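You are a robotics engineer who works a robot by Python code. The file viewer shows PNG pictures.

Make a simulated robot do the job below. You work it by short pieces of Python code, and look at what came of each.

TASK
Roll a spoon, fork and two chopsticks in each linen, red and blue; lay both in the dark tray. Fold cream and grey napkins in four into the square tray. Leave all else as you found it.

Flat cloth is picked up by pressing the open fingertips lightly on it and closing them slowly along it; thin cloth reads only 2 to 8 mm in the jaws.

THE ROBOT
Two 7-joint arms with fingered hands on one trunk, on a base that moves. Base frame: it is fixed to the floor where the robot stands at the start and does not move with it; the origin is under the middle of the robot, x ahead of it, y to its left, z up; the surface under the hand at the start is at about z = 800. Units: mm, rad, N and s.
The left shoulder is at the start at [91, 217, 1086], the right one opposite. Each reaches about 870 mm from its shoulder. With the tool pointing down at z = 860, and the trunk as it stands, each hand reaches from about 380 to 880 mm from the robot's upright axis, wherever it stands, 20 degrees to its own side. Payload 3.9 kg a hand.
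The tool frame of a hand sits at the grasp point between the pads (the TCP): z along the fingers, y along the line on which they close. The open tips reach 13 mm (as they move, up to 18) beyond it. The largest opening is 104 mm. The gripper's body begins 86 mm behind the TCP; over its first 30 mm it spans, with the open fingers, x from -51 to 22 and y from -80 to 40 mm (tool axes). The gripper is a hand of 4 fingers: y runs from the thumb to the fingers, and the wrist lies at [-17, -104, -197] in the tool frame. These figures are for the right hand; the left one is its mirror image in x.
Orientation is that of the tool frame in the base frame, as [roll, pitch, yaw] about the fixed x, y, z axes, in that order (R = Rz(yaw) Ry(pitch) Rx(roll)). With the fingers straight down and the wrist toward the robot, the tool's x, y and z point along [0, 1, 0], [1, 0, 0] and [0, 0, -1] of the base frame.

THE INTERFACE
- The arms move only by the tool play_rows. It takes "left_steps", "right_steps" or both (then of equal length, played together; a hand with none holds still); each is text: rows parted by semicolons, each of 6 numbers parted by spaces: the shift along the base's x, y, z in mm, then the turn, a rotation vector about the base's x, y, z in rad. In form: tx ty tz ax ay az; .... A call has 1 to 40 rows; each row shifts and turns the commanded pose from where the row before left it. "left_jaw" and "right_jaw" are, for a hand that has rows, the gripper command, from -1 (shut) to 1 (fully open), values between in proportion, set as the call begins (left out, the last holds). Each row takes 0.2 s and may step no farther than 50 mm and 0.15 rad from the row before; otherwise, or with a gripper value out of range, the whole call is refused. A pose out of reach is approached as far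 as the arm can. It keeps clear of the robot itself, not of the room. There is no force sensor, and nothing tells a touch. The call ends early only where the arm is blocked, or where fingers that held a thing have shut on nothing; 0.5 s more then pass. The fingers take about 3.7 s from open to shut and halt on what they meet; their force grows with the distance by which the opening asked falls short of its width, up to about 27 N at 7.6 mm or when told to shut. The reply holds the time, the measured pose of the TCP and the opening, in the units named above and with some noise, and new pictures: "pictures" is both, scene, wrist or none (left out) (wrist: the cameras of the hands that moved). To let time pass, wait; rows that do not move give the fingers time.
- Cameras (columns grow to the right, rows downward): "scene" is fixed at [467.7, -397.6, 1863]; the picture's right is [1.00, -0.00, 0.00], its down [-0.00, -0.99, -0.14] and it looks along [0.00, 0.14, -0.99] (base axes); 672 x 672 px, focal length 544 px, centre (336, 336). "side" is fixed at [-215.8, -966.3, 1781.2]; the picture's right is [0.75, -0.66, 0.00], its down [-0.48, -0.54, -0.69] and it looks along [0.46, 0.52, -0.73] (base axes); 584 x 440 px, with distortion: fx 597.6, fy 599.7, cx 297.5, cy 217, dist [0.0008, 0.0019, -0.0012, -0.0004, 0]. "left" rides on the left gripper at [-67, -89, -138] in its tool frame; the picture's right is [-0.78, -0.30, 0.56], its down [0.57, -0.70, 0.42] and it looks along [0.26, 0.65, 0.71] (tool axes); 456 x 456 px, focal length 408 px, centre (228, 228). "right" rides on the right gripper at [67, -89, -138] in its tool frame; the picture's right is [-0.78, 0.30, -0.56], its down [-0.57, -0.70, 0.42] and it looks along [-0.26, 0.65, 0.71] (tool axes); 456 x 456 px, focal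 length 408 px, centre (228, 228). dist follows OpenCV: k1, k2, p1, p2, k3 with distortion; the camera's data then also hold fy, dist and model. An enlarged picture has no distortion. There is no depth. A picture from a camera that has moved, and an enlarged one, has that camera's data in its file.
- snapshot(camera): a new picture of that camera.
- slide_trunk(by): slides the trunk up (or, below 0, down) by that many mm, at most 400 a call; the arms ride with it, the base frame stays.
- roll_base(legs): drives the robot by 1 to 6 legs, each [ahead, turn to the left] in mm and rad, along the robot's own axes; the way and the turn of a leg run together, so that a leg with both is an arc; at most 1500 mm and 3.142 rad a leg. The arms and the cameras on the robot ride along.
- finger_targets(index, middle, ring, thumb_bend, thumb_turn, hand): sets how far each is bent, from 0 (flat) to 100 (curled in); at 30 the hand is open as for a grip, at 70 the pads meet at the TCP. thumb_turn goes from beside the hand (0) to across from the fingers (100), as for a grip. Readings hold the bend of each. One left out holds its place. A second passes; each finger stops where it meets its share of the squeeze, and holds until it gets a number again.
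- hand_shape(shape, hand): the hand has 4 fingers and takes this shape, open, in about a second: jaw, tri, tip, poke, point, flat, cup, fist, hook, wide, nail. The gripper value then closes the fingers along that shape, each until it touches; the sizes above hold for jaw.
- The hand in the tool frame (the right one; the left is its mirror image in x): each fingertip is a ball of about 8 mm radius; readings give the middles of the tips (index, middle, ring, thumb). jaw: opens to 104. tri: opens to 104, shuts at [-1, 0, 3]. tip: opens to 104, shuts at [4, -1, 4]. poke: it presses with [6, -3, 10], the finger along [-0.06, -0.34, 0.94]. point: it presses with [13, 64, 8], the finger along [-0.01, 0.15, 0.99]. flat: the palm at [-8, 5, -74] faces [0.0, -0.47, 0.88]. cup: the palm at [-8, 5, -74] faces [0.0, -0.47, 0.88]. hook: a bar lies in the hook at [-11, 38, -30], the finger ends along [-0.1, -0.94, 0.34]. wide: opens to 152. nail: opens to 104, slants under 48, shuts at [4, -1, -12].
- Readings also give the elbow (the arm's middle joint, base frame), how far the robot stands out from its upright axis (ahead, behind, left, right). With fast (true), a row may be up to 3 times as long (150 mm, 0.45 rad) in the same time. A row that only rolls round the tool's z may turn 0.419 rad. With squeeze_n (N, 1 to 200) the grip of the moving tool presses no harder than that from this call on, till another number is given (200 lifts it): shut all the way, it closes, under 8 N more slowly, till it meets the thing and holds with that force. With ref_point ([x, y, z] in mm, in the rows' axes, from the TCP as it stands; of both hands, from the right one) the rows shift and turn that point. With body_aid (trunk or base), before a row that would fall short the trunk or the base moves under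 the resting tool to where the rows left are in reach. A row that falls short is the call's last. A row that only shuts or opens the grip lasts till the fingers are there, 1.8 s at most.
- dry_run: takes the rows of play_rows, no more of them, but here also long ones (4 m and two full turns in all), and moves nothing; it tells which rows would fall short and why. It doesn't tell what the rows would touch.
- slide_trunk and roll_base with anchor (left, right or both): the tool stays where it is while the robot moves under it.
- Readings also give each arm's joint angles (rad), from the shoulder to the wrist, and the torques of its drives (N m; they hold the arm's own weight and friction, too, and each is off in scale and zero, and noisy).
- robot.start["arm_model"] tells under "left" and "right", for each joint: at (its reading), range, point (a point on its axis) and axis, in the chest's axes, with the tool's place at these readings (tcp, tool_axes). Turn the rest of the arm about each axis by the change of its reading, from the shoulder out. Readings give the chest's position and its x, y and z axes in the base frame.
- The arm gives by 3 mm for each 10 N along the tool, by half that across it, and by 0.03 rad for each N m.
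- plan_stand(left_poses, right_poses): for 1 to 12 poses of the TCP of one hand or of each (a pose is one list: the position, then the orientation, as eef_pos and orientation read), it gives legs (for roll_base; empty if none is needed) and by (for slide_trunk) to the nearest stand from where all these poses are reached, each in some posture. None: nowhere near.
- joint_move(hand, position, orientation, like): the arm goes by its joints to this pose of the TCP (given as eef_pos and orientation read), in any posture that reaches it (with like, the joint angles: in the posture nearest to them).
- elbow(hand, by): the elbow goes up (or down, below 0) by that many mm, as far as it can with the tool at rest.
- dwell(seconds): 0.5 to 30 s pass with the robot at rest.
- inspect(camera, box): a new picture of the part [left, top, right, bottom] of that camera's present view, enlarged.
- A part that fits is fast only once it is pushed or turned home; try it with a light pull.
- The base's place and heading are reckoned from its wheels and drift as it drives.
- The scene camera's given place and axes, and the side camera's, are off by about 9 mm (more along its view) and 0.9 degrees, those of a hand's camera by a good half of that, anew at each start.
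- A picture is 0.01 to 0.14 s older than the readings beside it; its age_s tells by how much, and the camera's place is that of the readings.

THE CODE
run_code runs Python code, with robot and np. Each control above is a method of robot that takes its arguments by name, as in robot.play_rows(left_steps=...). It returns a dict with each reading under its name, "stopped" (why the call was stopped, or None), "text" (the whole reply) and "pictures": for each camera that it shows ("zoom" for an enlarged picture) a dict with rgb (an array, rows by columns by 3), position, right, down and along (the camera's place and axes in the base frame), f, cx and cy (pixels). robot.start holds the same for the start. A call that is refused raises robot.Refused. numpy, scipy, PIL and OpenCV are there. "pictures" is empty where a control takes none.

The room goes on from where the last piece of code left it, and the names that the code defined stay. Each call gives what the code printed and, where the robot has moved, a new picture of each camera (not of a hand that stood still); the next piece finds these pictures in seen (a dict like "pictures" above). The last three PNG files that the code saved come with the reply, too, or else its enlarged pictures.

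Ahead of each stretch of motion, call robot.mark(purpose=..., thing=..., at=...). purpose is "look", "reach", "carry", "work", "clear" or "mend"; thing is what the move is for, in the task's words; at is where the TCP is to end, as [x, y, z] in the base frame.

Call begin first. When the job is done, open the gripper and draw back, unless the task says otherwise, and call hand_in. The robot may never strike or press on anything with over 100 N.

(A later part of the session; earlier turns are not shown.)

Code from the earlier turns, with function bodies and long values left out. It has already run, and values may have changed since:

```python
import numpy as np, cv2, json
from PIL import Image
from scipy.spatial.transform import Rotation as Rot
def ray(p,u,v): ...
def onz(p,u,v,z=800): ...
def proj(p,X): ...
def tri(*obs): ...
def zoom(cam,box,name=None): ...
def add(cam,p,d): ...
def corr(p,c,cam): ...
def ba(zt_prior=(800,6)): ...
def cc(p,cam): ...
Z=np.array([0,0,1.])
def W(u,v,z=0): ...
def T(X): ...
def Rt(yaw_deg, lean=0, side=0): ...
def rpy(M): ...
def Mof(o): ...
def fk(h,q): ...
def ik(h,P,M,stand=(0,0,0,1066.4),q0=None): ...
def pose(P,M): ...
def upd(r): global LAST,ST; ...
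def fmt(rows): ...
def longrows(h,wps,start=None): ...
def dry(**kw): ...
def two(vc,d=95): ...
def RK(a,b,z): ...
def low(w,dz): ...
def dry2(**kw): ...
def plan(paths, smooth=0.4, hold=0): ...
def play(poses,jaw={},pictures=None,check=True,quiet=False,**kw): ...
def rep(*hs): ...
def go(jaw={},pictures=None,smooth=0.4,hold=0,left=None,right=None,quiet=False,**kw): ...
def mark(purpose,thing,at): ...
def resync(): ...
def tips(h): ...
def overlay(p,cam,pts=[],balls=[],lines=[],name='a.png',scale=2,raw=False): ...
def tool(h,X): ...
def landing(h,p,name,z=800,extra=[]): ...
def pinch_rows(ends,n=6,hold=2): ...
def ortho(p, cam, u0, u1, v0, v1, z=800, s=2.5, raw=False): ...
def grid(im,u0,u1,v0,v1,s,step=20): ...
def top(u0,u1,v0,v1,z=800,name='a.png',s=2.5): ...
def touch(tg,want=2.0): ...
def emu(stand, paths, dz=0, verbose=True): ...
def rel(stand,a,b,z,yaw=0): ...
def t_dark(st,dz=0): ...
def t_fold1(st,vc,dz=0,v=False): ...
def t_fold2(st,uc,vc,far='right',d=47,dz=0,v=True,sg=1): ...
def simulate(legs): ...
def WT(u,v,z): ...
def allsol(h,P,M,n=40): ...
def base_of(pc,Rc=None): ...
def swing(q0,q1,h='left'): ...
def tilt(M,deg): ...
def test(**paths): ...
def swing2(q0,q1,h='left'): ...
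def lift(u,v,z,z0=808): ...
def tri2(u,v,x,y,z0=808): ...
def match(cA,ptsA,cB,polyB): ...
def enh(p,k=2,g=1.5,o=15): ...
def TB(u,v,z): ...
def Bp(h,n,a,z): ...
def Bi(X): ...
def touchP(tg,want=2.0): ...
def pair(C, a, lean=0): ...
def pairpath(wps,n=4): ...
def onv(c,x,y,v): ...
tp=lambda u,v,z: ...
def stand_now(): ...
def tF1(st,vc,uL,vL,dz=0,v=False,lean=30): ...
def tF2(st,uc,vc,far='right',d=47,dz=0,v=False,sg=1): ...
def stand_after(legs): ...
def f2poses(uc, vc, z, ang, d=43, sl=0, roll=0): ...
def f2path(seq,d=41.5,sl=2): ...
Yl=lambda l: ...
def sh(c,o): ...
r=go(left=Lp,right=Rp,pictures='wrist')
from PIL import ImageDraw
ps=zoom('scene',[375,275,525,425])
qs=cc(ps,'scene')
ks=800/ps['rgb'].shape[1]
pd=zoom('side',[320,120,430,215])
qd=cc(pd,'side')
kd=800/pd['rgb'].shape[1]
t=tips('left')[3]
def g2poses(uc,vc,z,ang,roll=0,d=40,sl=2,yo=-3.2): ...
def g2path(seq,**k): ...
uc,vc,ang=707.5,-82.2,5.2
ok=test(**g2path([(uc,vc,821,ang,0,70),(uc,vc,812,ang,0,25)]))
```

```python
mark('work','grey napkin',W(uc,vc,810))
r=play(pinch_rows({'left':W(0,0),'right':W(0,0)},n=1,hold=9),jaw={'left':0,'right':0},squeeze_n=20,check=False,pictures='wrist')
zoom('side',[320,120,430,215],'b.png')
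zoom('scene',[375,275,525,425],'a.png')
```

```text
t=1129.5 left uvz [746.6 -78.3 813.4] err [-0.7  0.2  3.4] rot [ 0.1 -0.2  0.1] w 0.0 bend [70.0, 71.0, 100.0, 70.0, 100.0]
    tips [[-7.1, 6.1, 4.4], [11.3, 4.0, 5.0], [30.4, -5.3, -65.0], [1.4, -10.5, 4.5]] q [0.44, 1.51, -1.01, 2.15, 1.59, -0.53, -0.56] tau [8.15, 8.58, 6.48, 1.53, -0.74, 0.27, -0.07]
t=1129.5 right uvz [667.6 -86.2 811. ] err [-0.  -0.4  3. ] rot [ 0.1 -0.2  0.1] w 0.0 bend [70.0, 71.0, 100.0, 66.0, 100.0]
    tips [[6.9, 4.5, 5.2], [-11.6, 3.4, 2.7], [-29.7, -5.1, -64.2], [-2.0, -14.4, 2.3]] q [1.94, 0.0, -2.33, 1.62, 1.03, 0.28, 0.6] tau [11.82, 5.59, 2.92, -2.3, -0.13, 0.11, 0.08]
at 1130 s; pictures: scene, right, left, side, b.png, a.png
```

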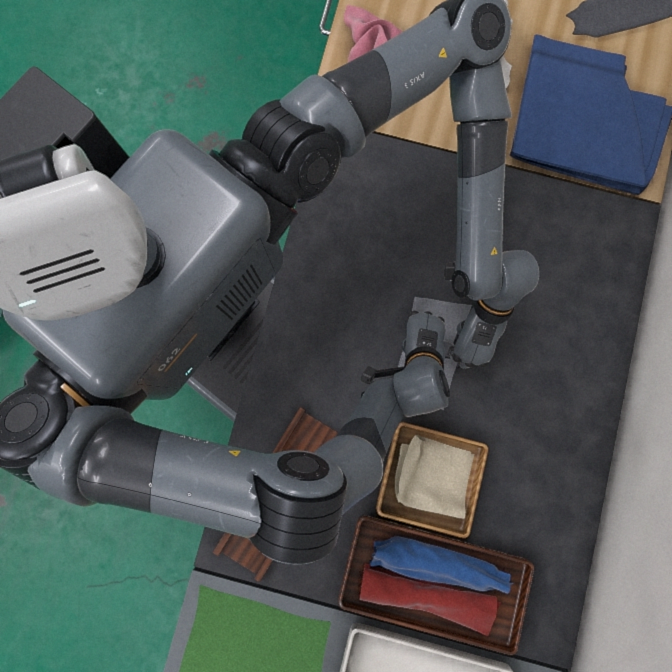

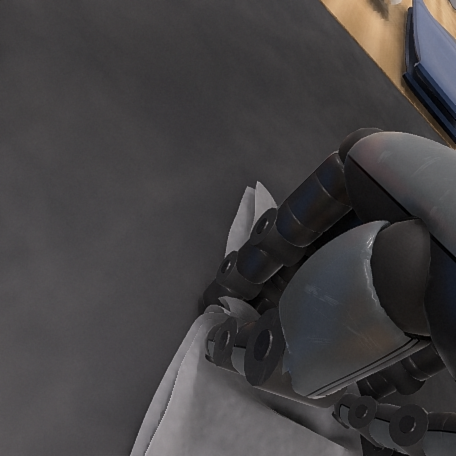

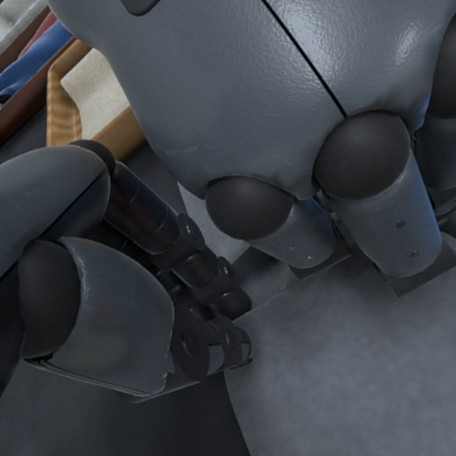

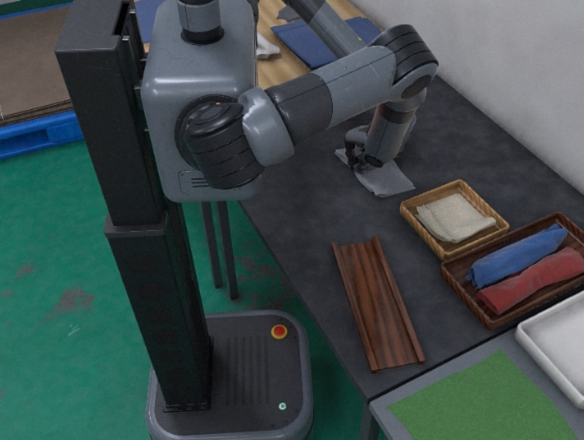

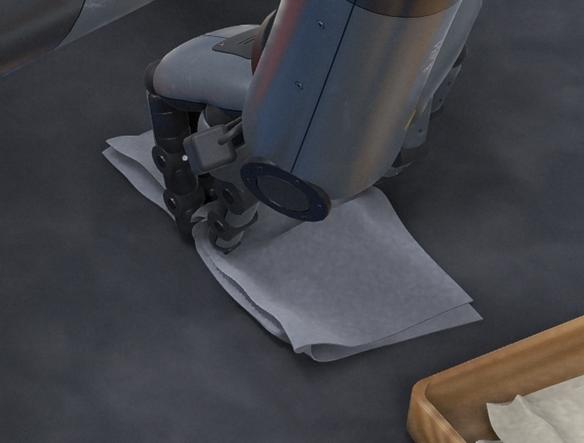

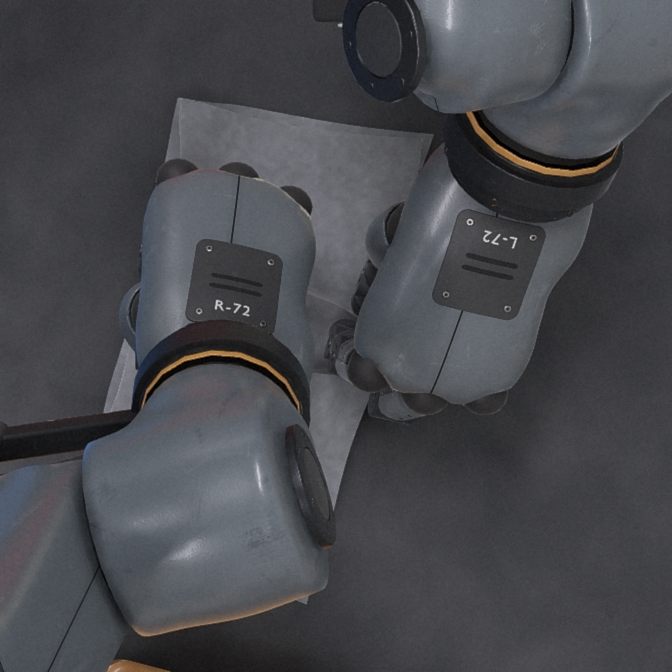

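```python
mark('work','grey napkin',W(uc,vc-10,925))
r=go(**g2path([(uc,vc,825,ang,0,35),(uc,vc,865,ang,0,60)]),squeeze_n=14,pictures='wrist')
zoom('side',[320,110,430,205],'b.png')
zoom('scene',[375,275,525,425],'a.png')
```

```text
t=1131.5 left uvz [747.1 -77.6 865.4] err [-0.2  1.   0.4] rot [ 0.1 -0.1  0.1] w 0.0 bend [69.0, 71.0, 100.0, 70.0, 100.0]
    tips [[-7.0, 6.8, 4.7], [11.3, 4.0, 5.0], [30.4, -5.3, -65.0], [1.4, -10.5, 4.5]] q [0.47, 1.63, -0.93, 2.25, 1.7, -0.57, -0.55] tau [9.23, 8.7, 8.69, 0.76, -0.72, 0.59, -0.06]
t=1131.5 right uvz [667.2 -85.8 865.1] err [-0.5  0.   0.1] rot [ 0.1 -0.   0.1] w 0.0 bend [70.0, 71.0, 100.0, 66.0, 100.0]
    tips [[7.1, 2.0, 4.3], [-11.1, 1.5, 4.4], [-29.7, -5.1, -64.2], [-3.0, -14.4, 3.3]] q [2.1, 0.07, -2.3, 1.72, 1.02, 0.33, 0.69] tau [13.68, 8.01, 4.34, -3.83, -0.06, 0.7, 0.19]
at 1132 s; pictures: scene, right, left, side, b.png, a.png
```

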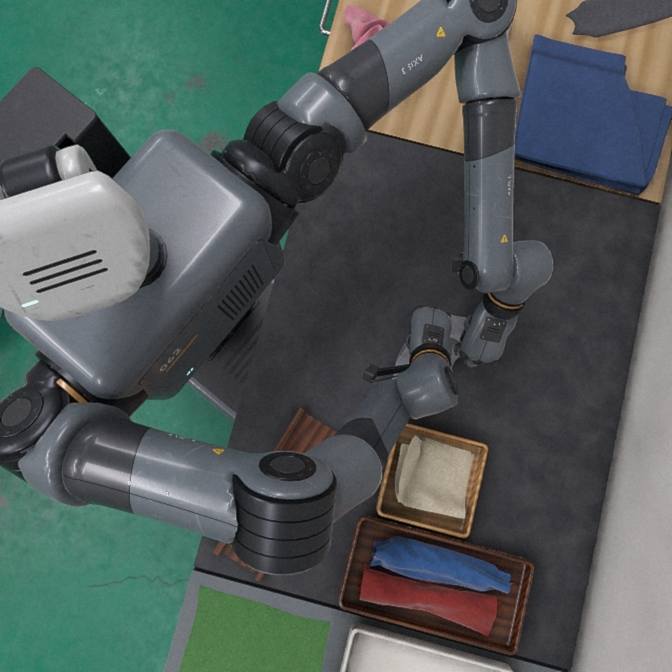

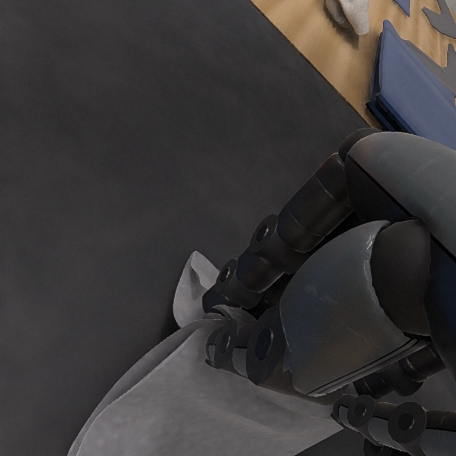

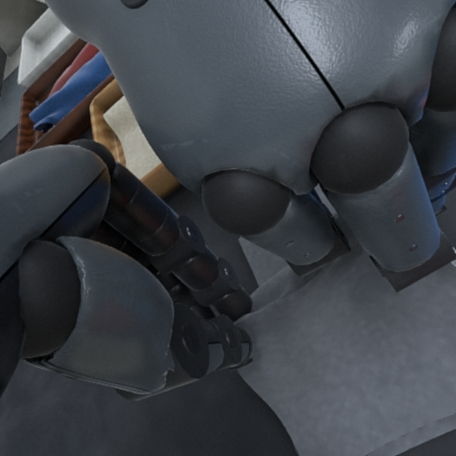

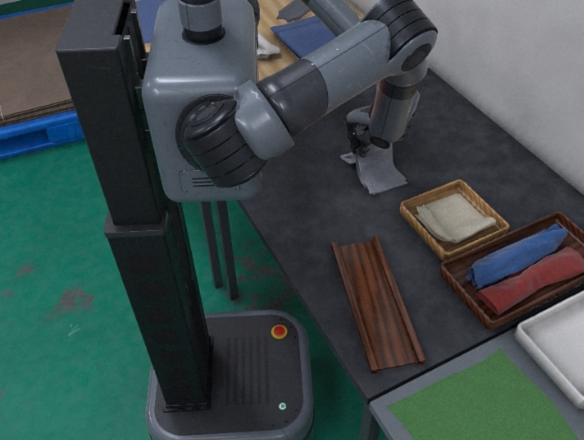

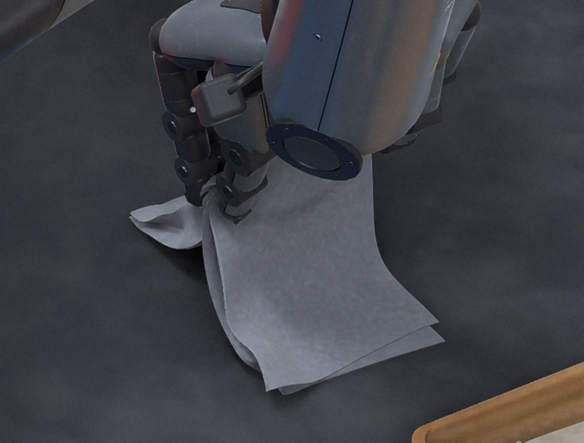

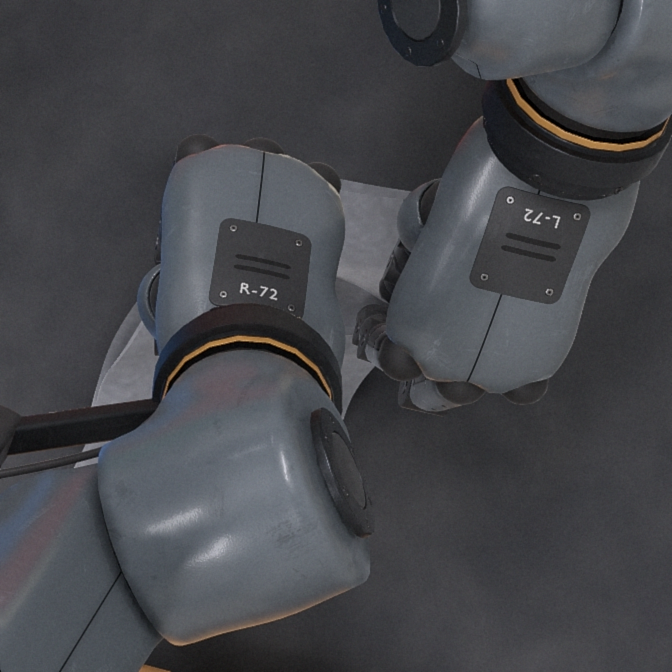

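```python
r=go(**g2path([(uc+3,vc-6,925,ang,0,70)]),pictures='wrist')
zoom('side',[320,90,440,210],'b.png')
zoom('scene',[375,275,525,425],'a.png')
```

```text
t=1133.4 left uvz [750.  -83.5 925.1] err [-0.4  1.1  0.1] rot [ 0.2 -0.1  0.1] w 0.0 bend [69.0, 71.0, 100.0, 70.0, 100.0]
    tips [[-7.0, 6.8, 4.7], [11.3, 4.0, 5.0], [30.4, -5.3, -65.0], [1.4, -10.5, 4.5]] q [0.53, 1.74, -0.83, 2.32, 1.86, -0.65, -0.54] tau [10.12, 9.28, 8.84, 0.26, -0.66, 0.52, 0.01]
t=1133.4 right uvz [670.5 -92.  925. ] err [-0.1 -0.2  0. ] rot [ 0.1 -0.   0. ] w 0.0 bend [70.0, 71.0, 100.0, 66.0, 100.0]
    tips [[7.1, 2.0, 4.3], [-11.1, 1.5, 4.4], [-29.7, -5.1, -64.2], [-3.0, -14.4, 3.3]] q [2.23, 0.17, -2.29, 1.79, 0.88, 0.39, 0.87] tau [13.8, 9.23, 4.38, -3.89, 0.2, 0.53, 0.18]
at 1134 s; pictures: scene, right, left, side, b.png, a.png
```

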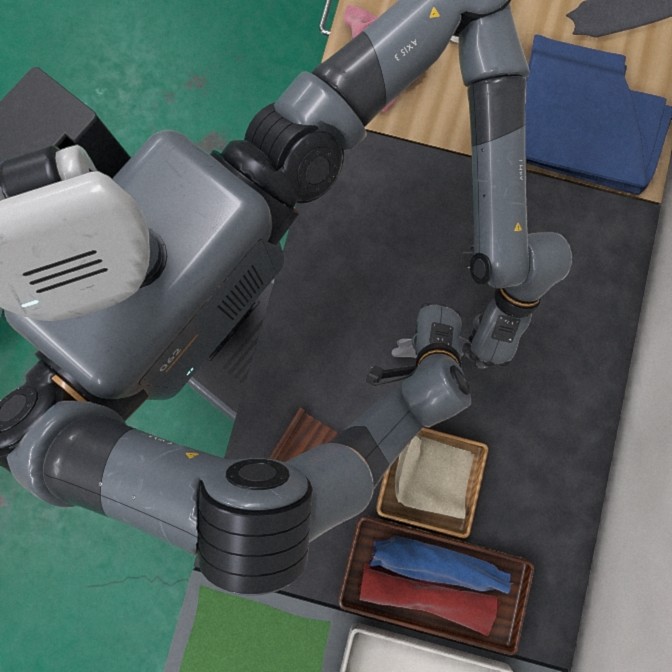

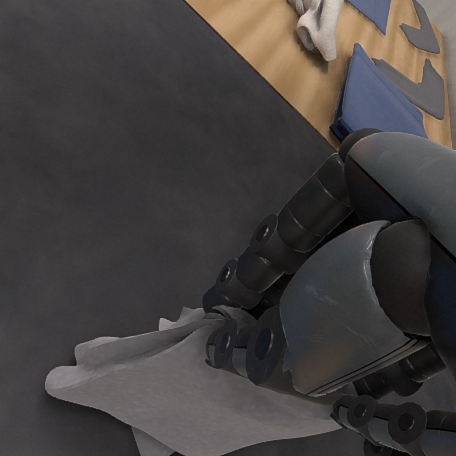

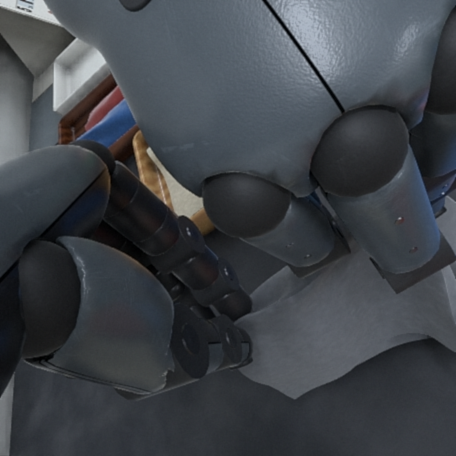

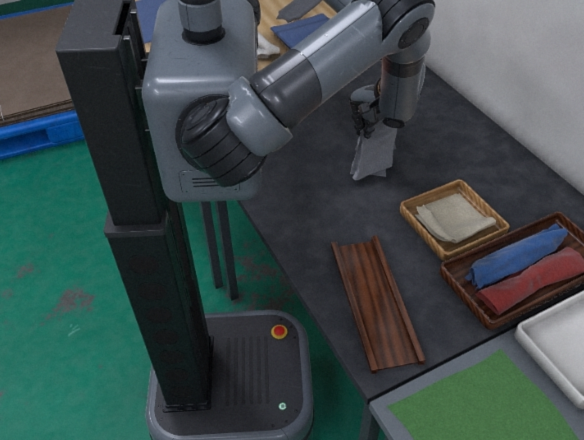

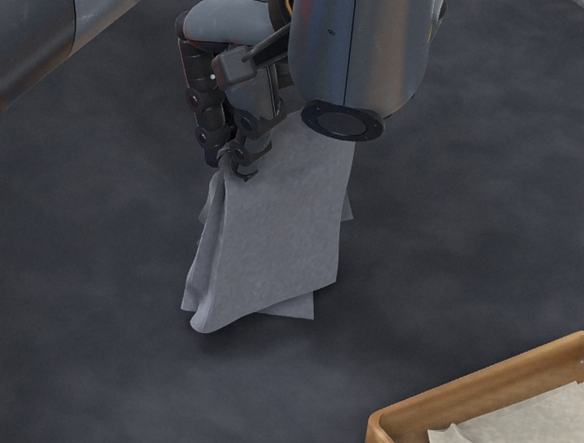

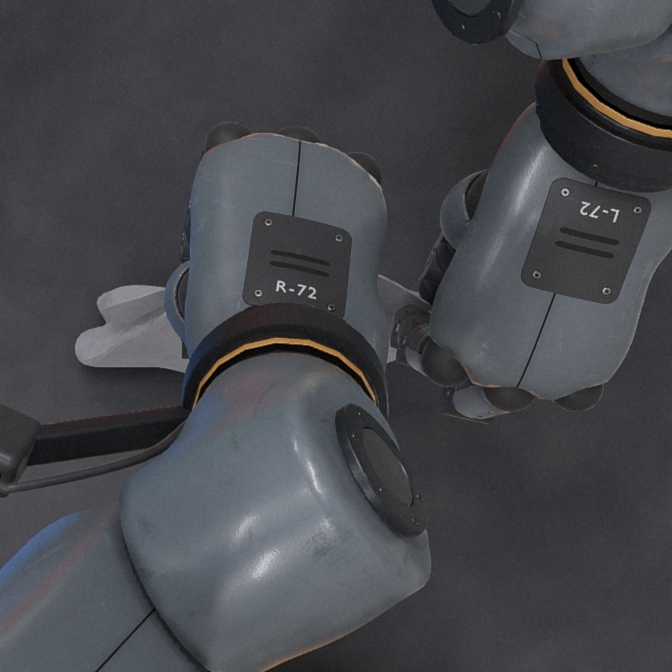

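```python
pd=zoom('side',[340,115,410,190]); Image.fromarray(enh(pd,1.6,2.0,0) if False else pd['rgb']).save('b.png')
I=pd['rgb'].astype(float); I=np.clip((I-40)*2.6,0,255).astype(np.uint8); Image.fromarray(I).resize((int(I.shape[1]*1.6),int(I.shape[0]*1.6)),Image.LANCZOS).save('b.png'); print(pd['rgb'].shape)
pr=zoom('right',[30,220,380,456]); I=np.clip((pr['rgb'].astype(float)-30)*2.6,0,255).astype(np.uint8); Image.fromarray(I).resize((I.shape[1]*2,I.shape[0]*2),Image.LANCZOS).save('a.png'); print(pr['rgb'].shape)
pl=zoom('left',[200,200,456,456]); I=np.clip((pl['rgb'].astype(float)-30)*2.6,0,255).astype(np.uint8); Image.fromarray(I).resize((I.shape[1]*2,I.shape[0]*2),Image.LANCZOS).save('c.png')
```

```text
(443, 584, 3)
(456, 456, 3)
at 1134 s; pictures: b.png, a.png, c.png
```

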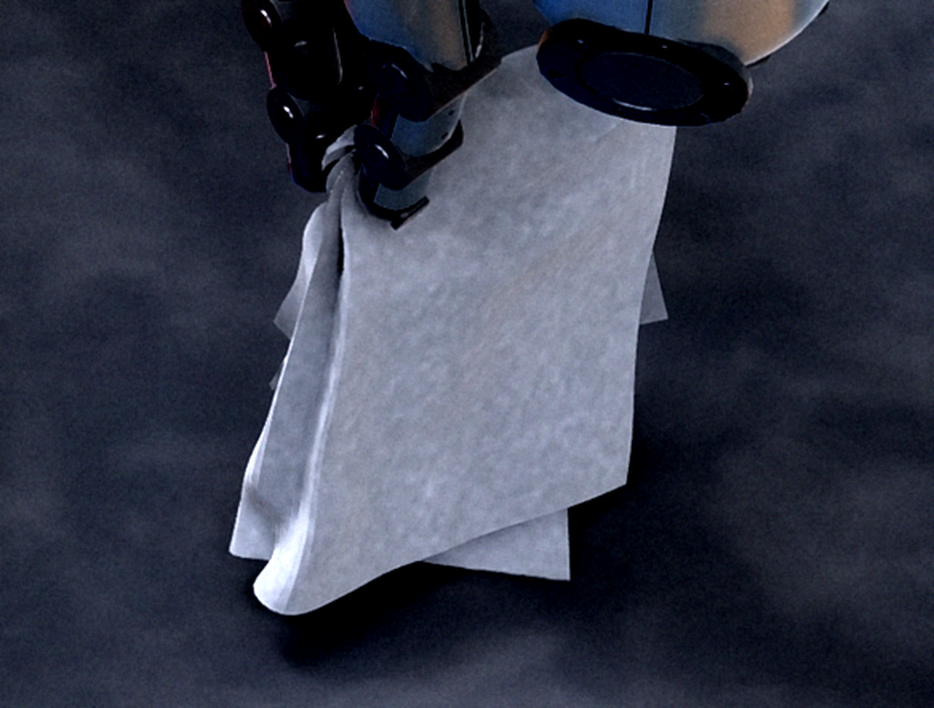

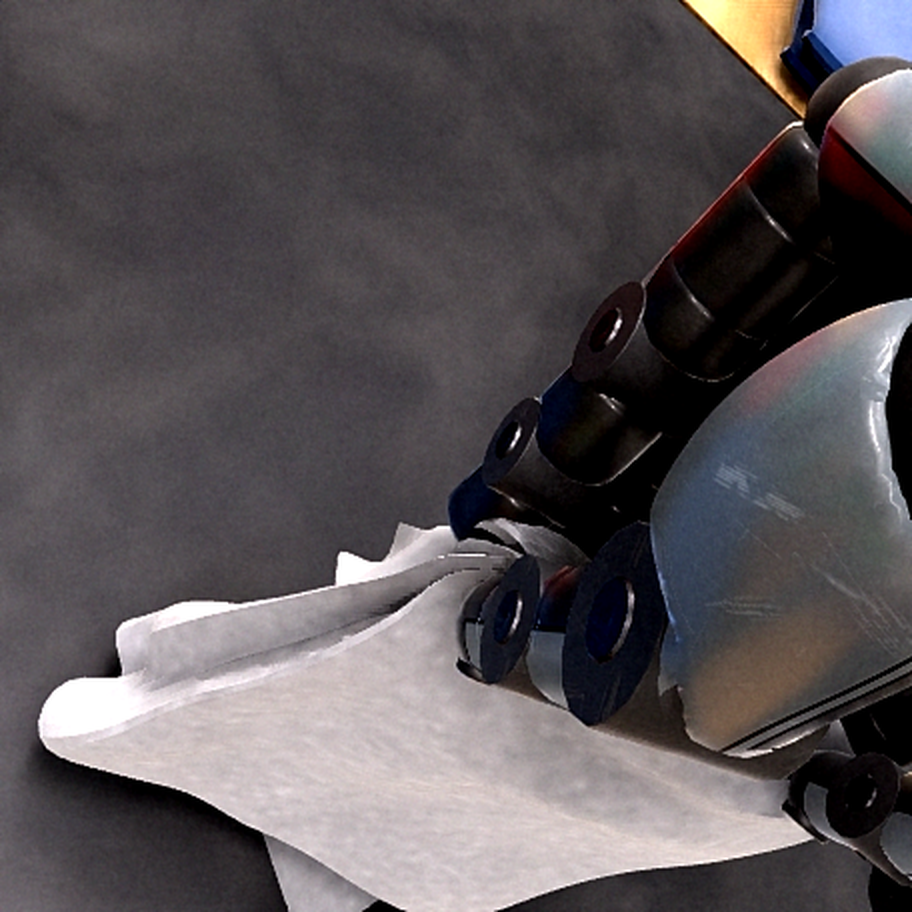

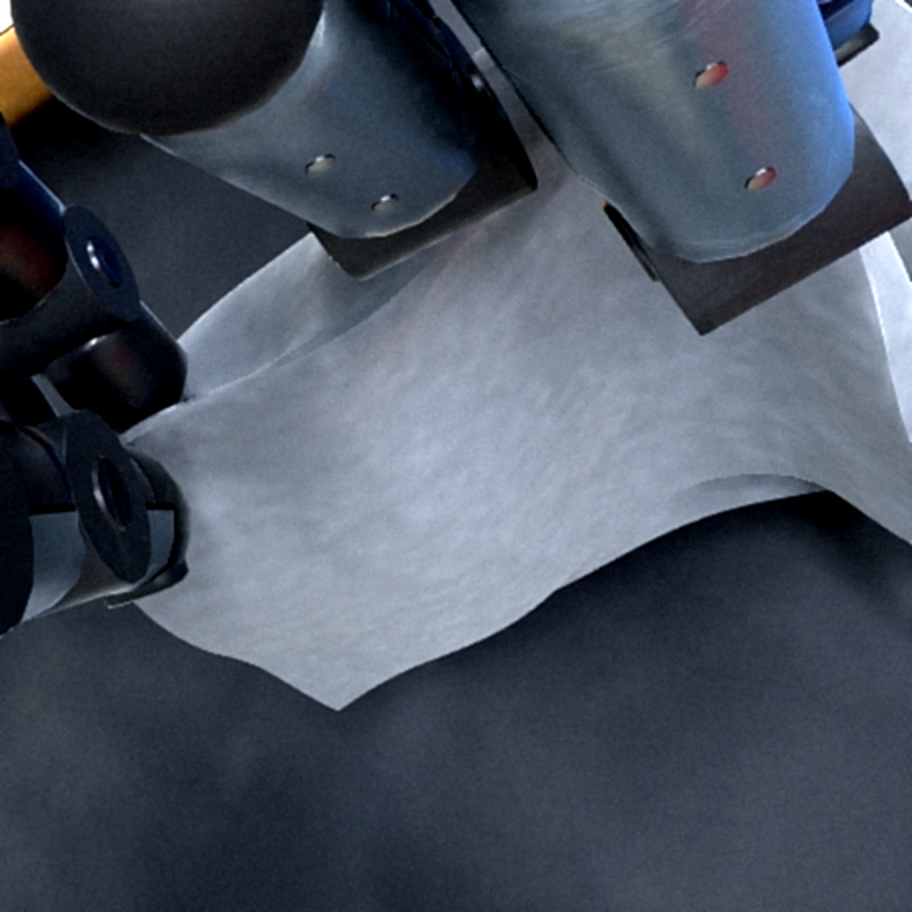

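```python
def tiltposes(N,th,rr=80,dz=0,ang=5.2,thh=None,thr=0,dn=0):
    # N: told right TCP (u,v,z); left hand on an arc about it, th below horizontal; dz deeper along its tool z
    q=g2poses(0,0,0,ang); e=W(np.cos(np.radians(ang)),np.sin(np.radians(ang))); n=np.cross(Z,e)
    R=lambda a:Rot.from_rotvec(n*np.radians(a)).as_matrix()
    PN=W(*N); ML=R(th if thh is None else thh)@q['left'][1]
    return {'right':(PN,R(thr)@q['right'][1]),'left':(PN+R(th)@e*rr+dz*ML[:,2]+dn*n,ML)}
def tpath(seq):
    out={'left':[],'right':[]}
    for kw,sp in seq:
        q=tiltposes(**kw)
        for h in out: out[h].append((*q[h],sp))
    return out
for thr in(0,10,20):
  for th in(45,60,70):
    print(thr,th,end=' '); test(**tpath([(dict(N=(672,-98,945),th=th/3,thr=thr/3),70),(dict(N=(673,-104,962),th=2*th/3,thr=2*thr/3),70),(dict(N=(674,-110,975),th=th,thr=thr),70)]))
print([ (j['range']) for j in robot.start['arm_model']['left']['joints']] if 'joints' in robot.start['arm_model']['left'] else robot.start['arm_model']['left'])
```

```text
0 45 8 every row is in reach
0 60 10 every row is in reach
0 70 11 every row is in reach
10 45 8 every row is in reach
10 60 10 every row is in reach
10 70 11 every row is in reach
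20 45 8 every row is in reach
20 60 10 every row is in reach
20 70 11 every row is in reach
{'at': [1.58825, 0.72222, -1.12155, 1.48091, -2.01952, 1.44688, -2.06507], 'range': [[-1.15192, 2.96706], [-0.40143, 2.56563], [-2.56563, 2.56563], [0.03491, 2.51327], [-2.86234, 2.86234], [-2.00713, 2.00713], [-3.00197, 3.00197]], 'point': [[69.8, 153.7, 0.1], [90.4, 217.0, 20.0], [169.5, 250.6, 31.8], [364.9, 301.6, 64.8], [439.2, 219.9, 89.0], [498.2, -12.2, 100.3], [531.4, -12.7, 56.5]], 'axis': [[0.0, -0.9554, -0.2954], [-0.0175, -0.2953, 0.9552], [-0.912, -0.3868, -0.1363], [0.1937, -0.1133, -0.9745], [-0.4419, 0.8768, -0.1898], [0.7052, 0.4703, 0.5307], [-0.6049, 0.0084, 0.7963]], 'slides': [False, False, False, False, False, False, False], 'tcp': [603.2, -30.7, -95.7], 'tool_axes': [[0.0088, 1.0, -0.0039], [1.0, -0.0088, 0.0039], [0.0039, -0.004, -1.0]]}
at 1134 s; pictures: scene, side
```

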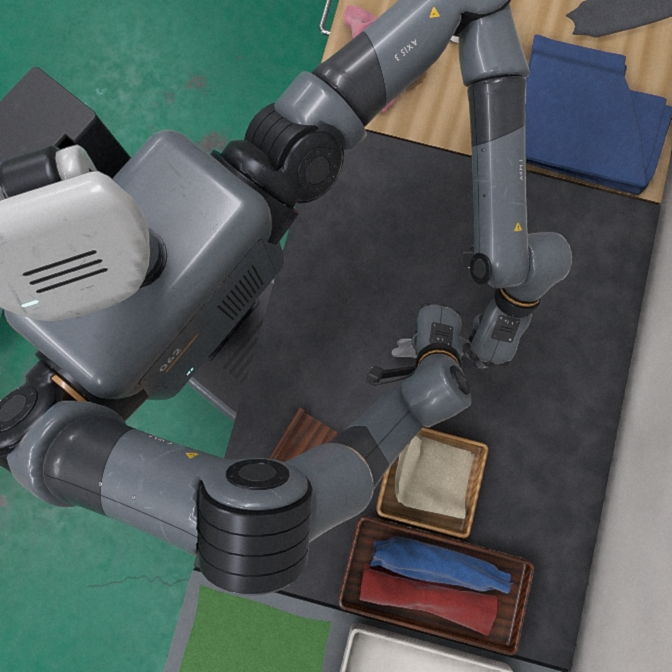

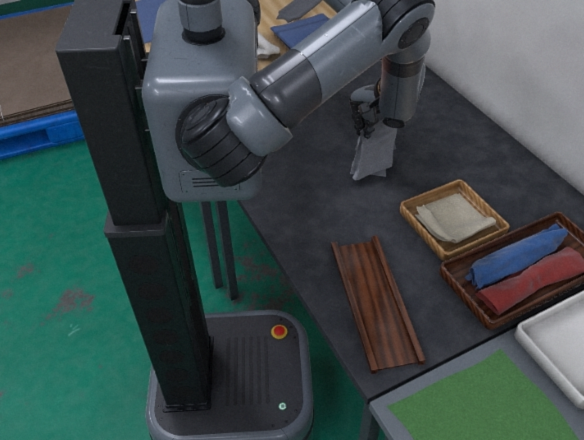

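```python
th,thr=45,30
P=tpath([(dict(N=(671,-96,945),th=th/3,thr=thr/3),70),(dict(N=(672,-101,962),th=2*th/3,thr=2*thr/3),70),(dict(N=(673,-106,975),th=th,thr=thr),70)])
def look3(box=[325,85,425,185]):
    pd=zoom('side',box); I=np.clip((pd['rgb'].astype(float)-35)*2.2,0,255).astype(np.uint8); Image.fromarray(I).resize((int(I.shape[1]*1.6),int(I.shape[0]*1.6)),Image.LANCZOS).save('b.png')
    pl=robot.snapshot(camera='left')['pictures']['left']; pr=robot.snapshot(camera='right')['pictures']['right']
    I=np.clip((np.hstack([pl['rgb'],pr['rgb']]).astype(float)-20)*2.0,0,255).astype(np.uint8); Image.fromarray(I).resize((int(I.shape[1]*1.6),int(I.shape[0]*1.6)),Image.LANCZOS).save('c.png')
    return pd,pl,pr
if test(**P):
    mark('mend','grey napkin',tiltposes((673,-106,975),th)['left'][0])
    r=go(**P)
    pd,pl,pr=look3()
```

```text
8 every row is in reach
t=1137.2 left uvz [ 729.4 -100.2  918.6] err [0.  0.6 0.2] rot [ 0.2 -0.1 -0.2] w 0.0 bend [69.0, 71.0, 100.0, 70.0, 100.0]
    tips [[-7.0, 6.8, 4.7], [11.3, 4.0, 5.0], [30.4, -5.3, -65.0], [1.4, -10.5, 4.5]] q [0.63, 1.31, -0.85, 1.71, 2.42, -1.29, -0.62] tau [13.09, 9.06, 8.97, 1.38, 0.12, -0.2, -0.03]
t=1137.2 right uvz [ 672.3 -105.9  974.4] err [-0.7  0.1 -0.6] rot [ 0.1  0.2 -0.1] w 0.0 bend [70.0, 71.0, 100.0, 66.0, 100.0]
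    tips [[6.6, 0.8, 3.9], [-11.1, 1.5, 4.4], [-29.7, -5.1, -64.2], [-3.0, -14.4, 3.3]] q [1.72, 0.2, -1.89, 1.11, -0.3, 1.17, 2.01] tau [16.66, 6.35, 7.6, -2.7, 1.45, 0.32, 0.16]
at 1138 s; pictures: scene, right, left, side, b.png, c.png
```

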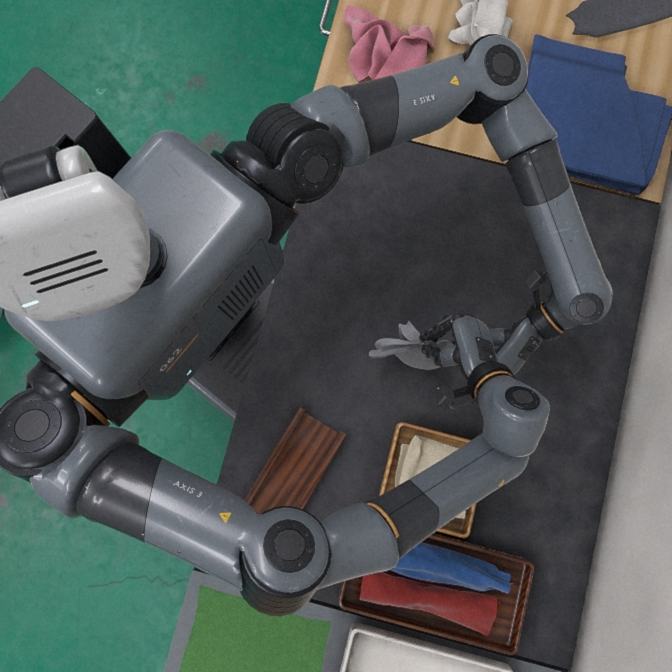

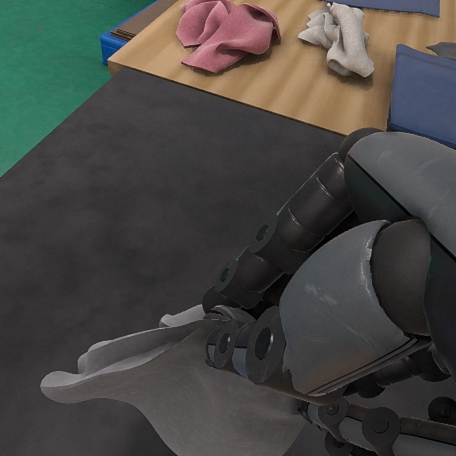

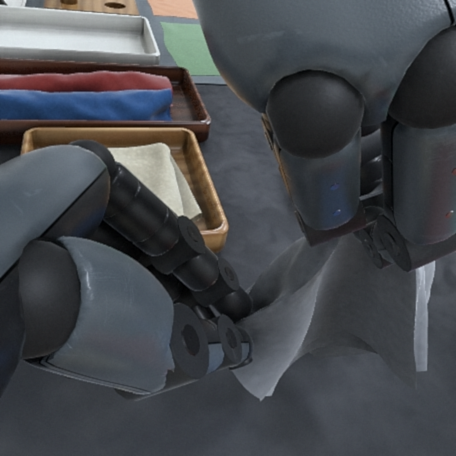

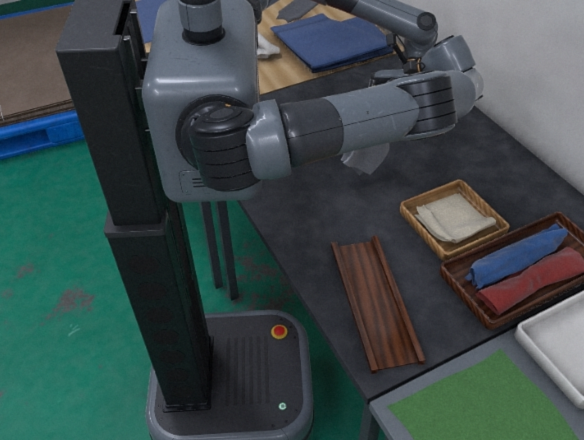

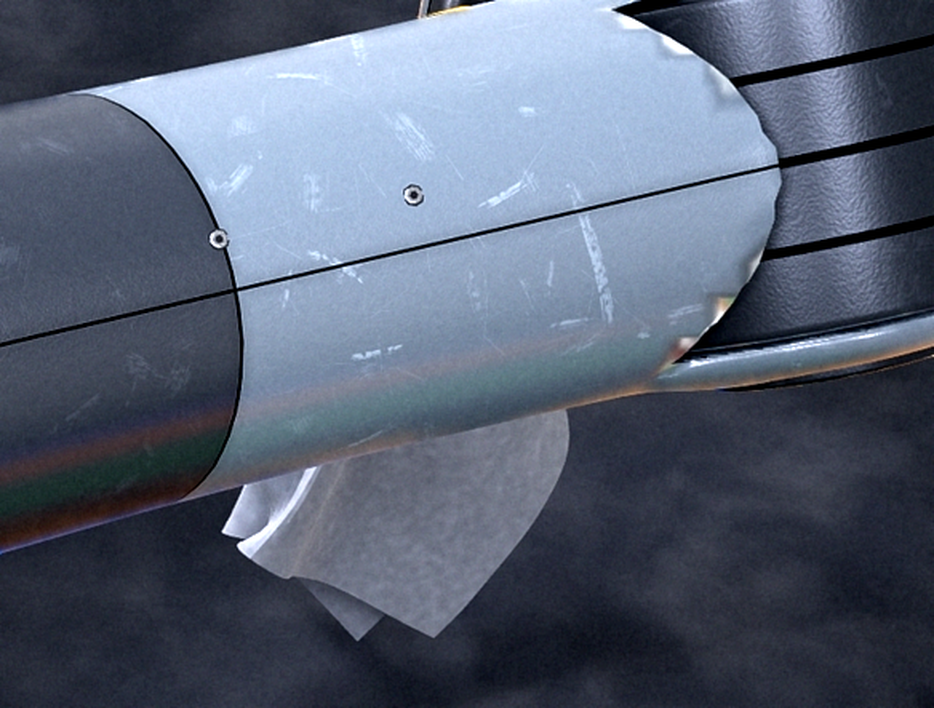

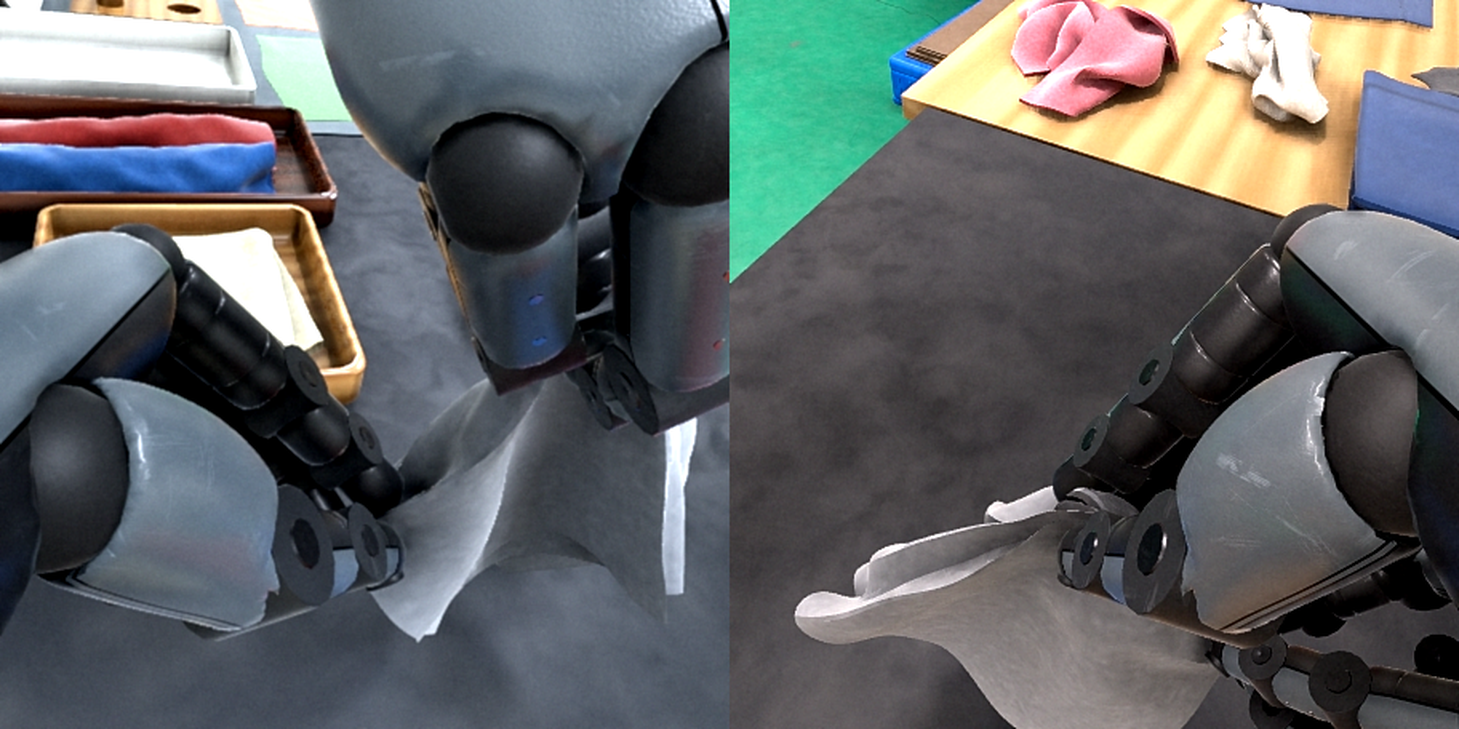

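```python
def bright(p,name,k=1.5,off=25,g=2.2):
    I=np.clip((p['rgb'].astype(float)-off)*g,0,255).astype(np.uint8); Image.fromarray(I).resize((int(I.shape[1]*k),int(I.shape[0]*k)),Image.LANCZOS).save(name)
ps=zoom('scene',[360,280,480,400]); bright(ps,'a.png',1.4)
pl=zoom('left',[190,190,456,456]); bright(pl,'c.png',2,20,2.6)
```

```text
at 1143 s; pictures: a.png, c.png
```

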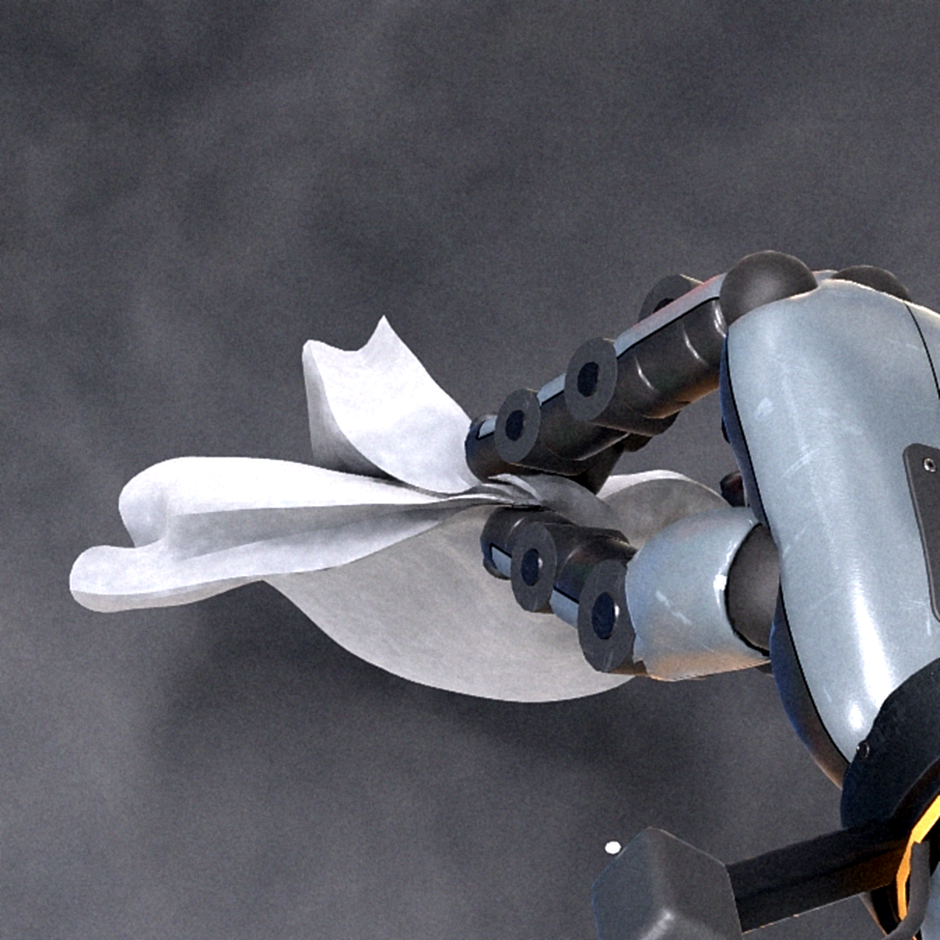

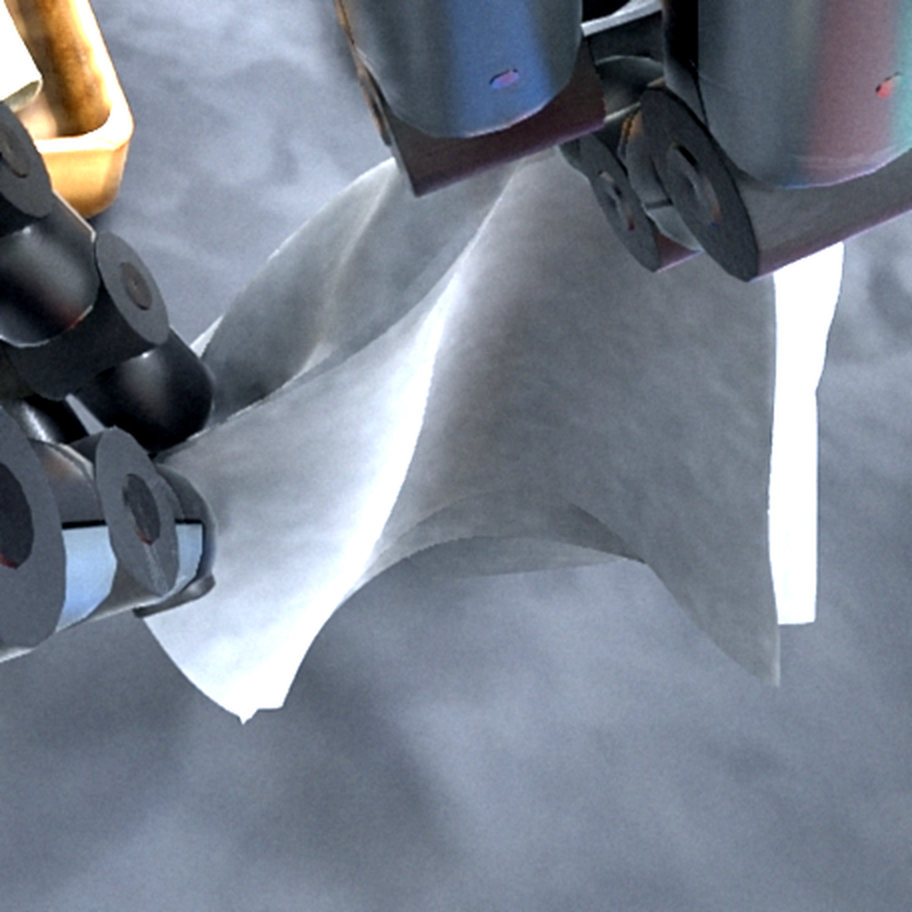

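```python
q=tiltposes((673,-106,975),52,thr=30)
r=go(left=[(*q['left'],-1.2)],jaw={'left':64},hold=3)
pd,pl,pr=look3()
ps=zoom('scene',[360,280,480,400]); bright(ps,'a.png',1.4)
```

```text
t=1149.8 left uvz [ 722.5 -101.3  911.4] err [ 0.5  0.3 -0.6] rot [-0.  -0.4 -0.1] w 63.2 bend [45.0, 45.0, 95.0, 46.0, 100.0]
    tips [[-10.8, 40.5, 3.8], [10.5, 40.2, 3.9], [29.8, -7.6, -54.1], [0.1, -40.8, 3.0]] q [0.62, 1.25, -0.86, 1.62, 2.47, -1.37, -0.61] tau [13.63, 9.82, 9.24, 2.08, 0.55, -0.29, -0.07]
at 1150 s; pictures: scene, left, side, b.png, c.png, a.png
```

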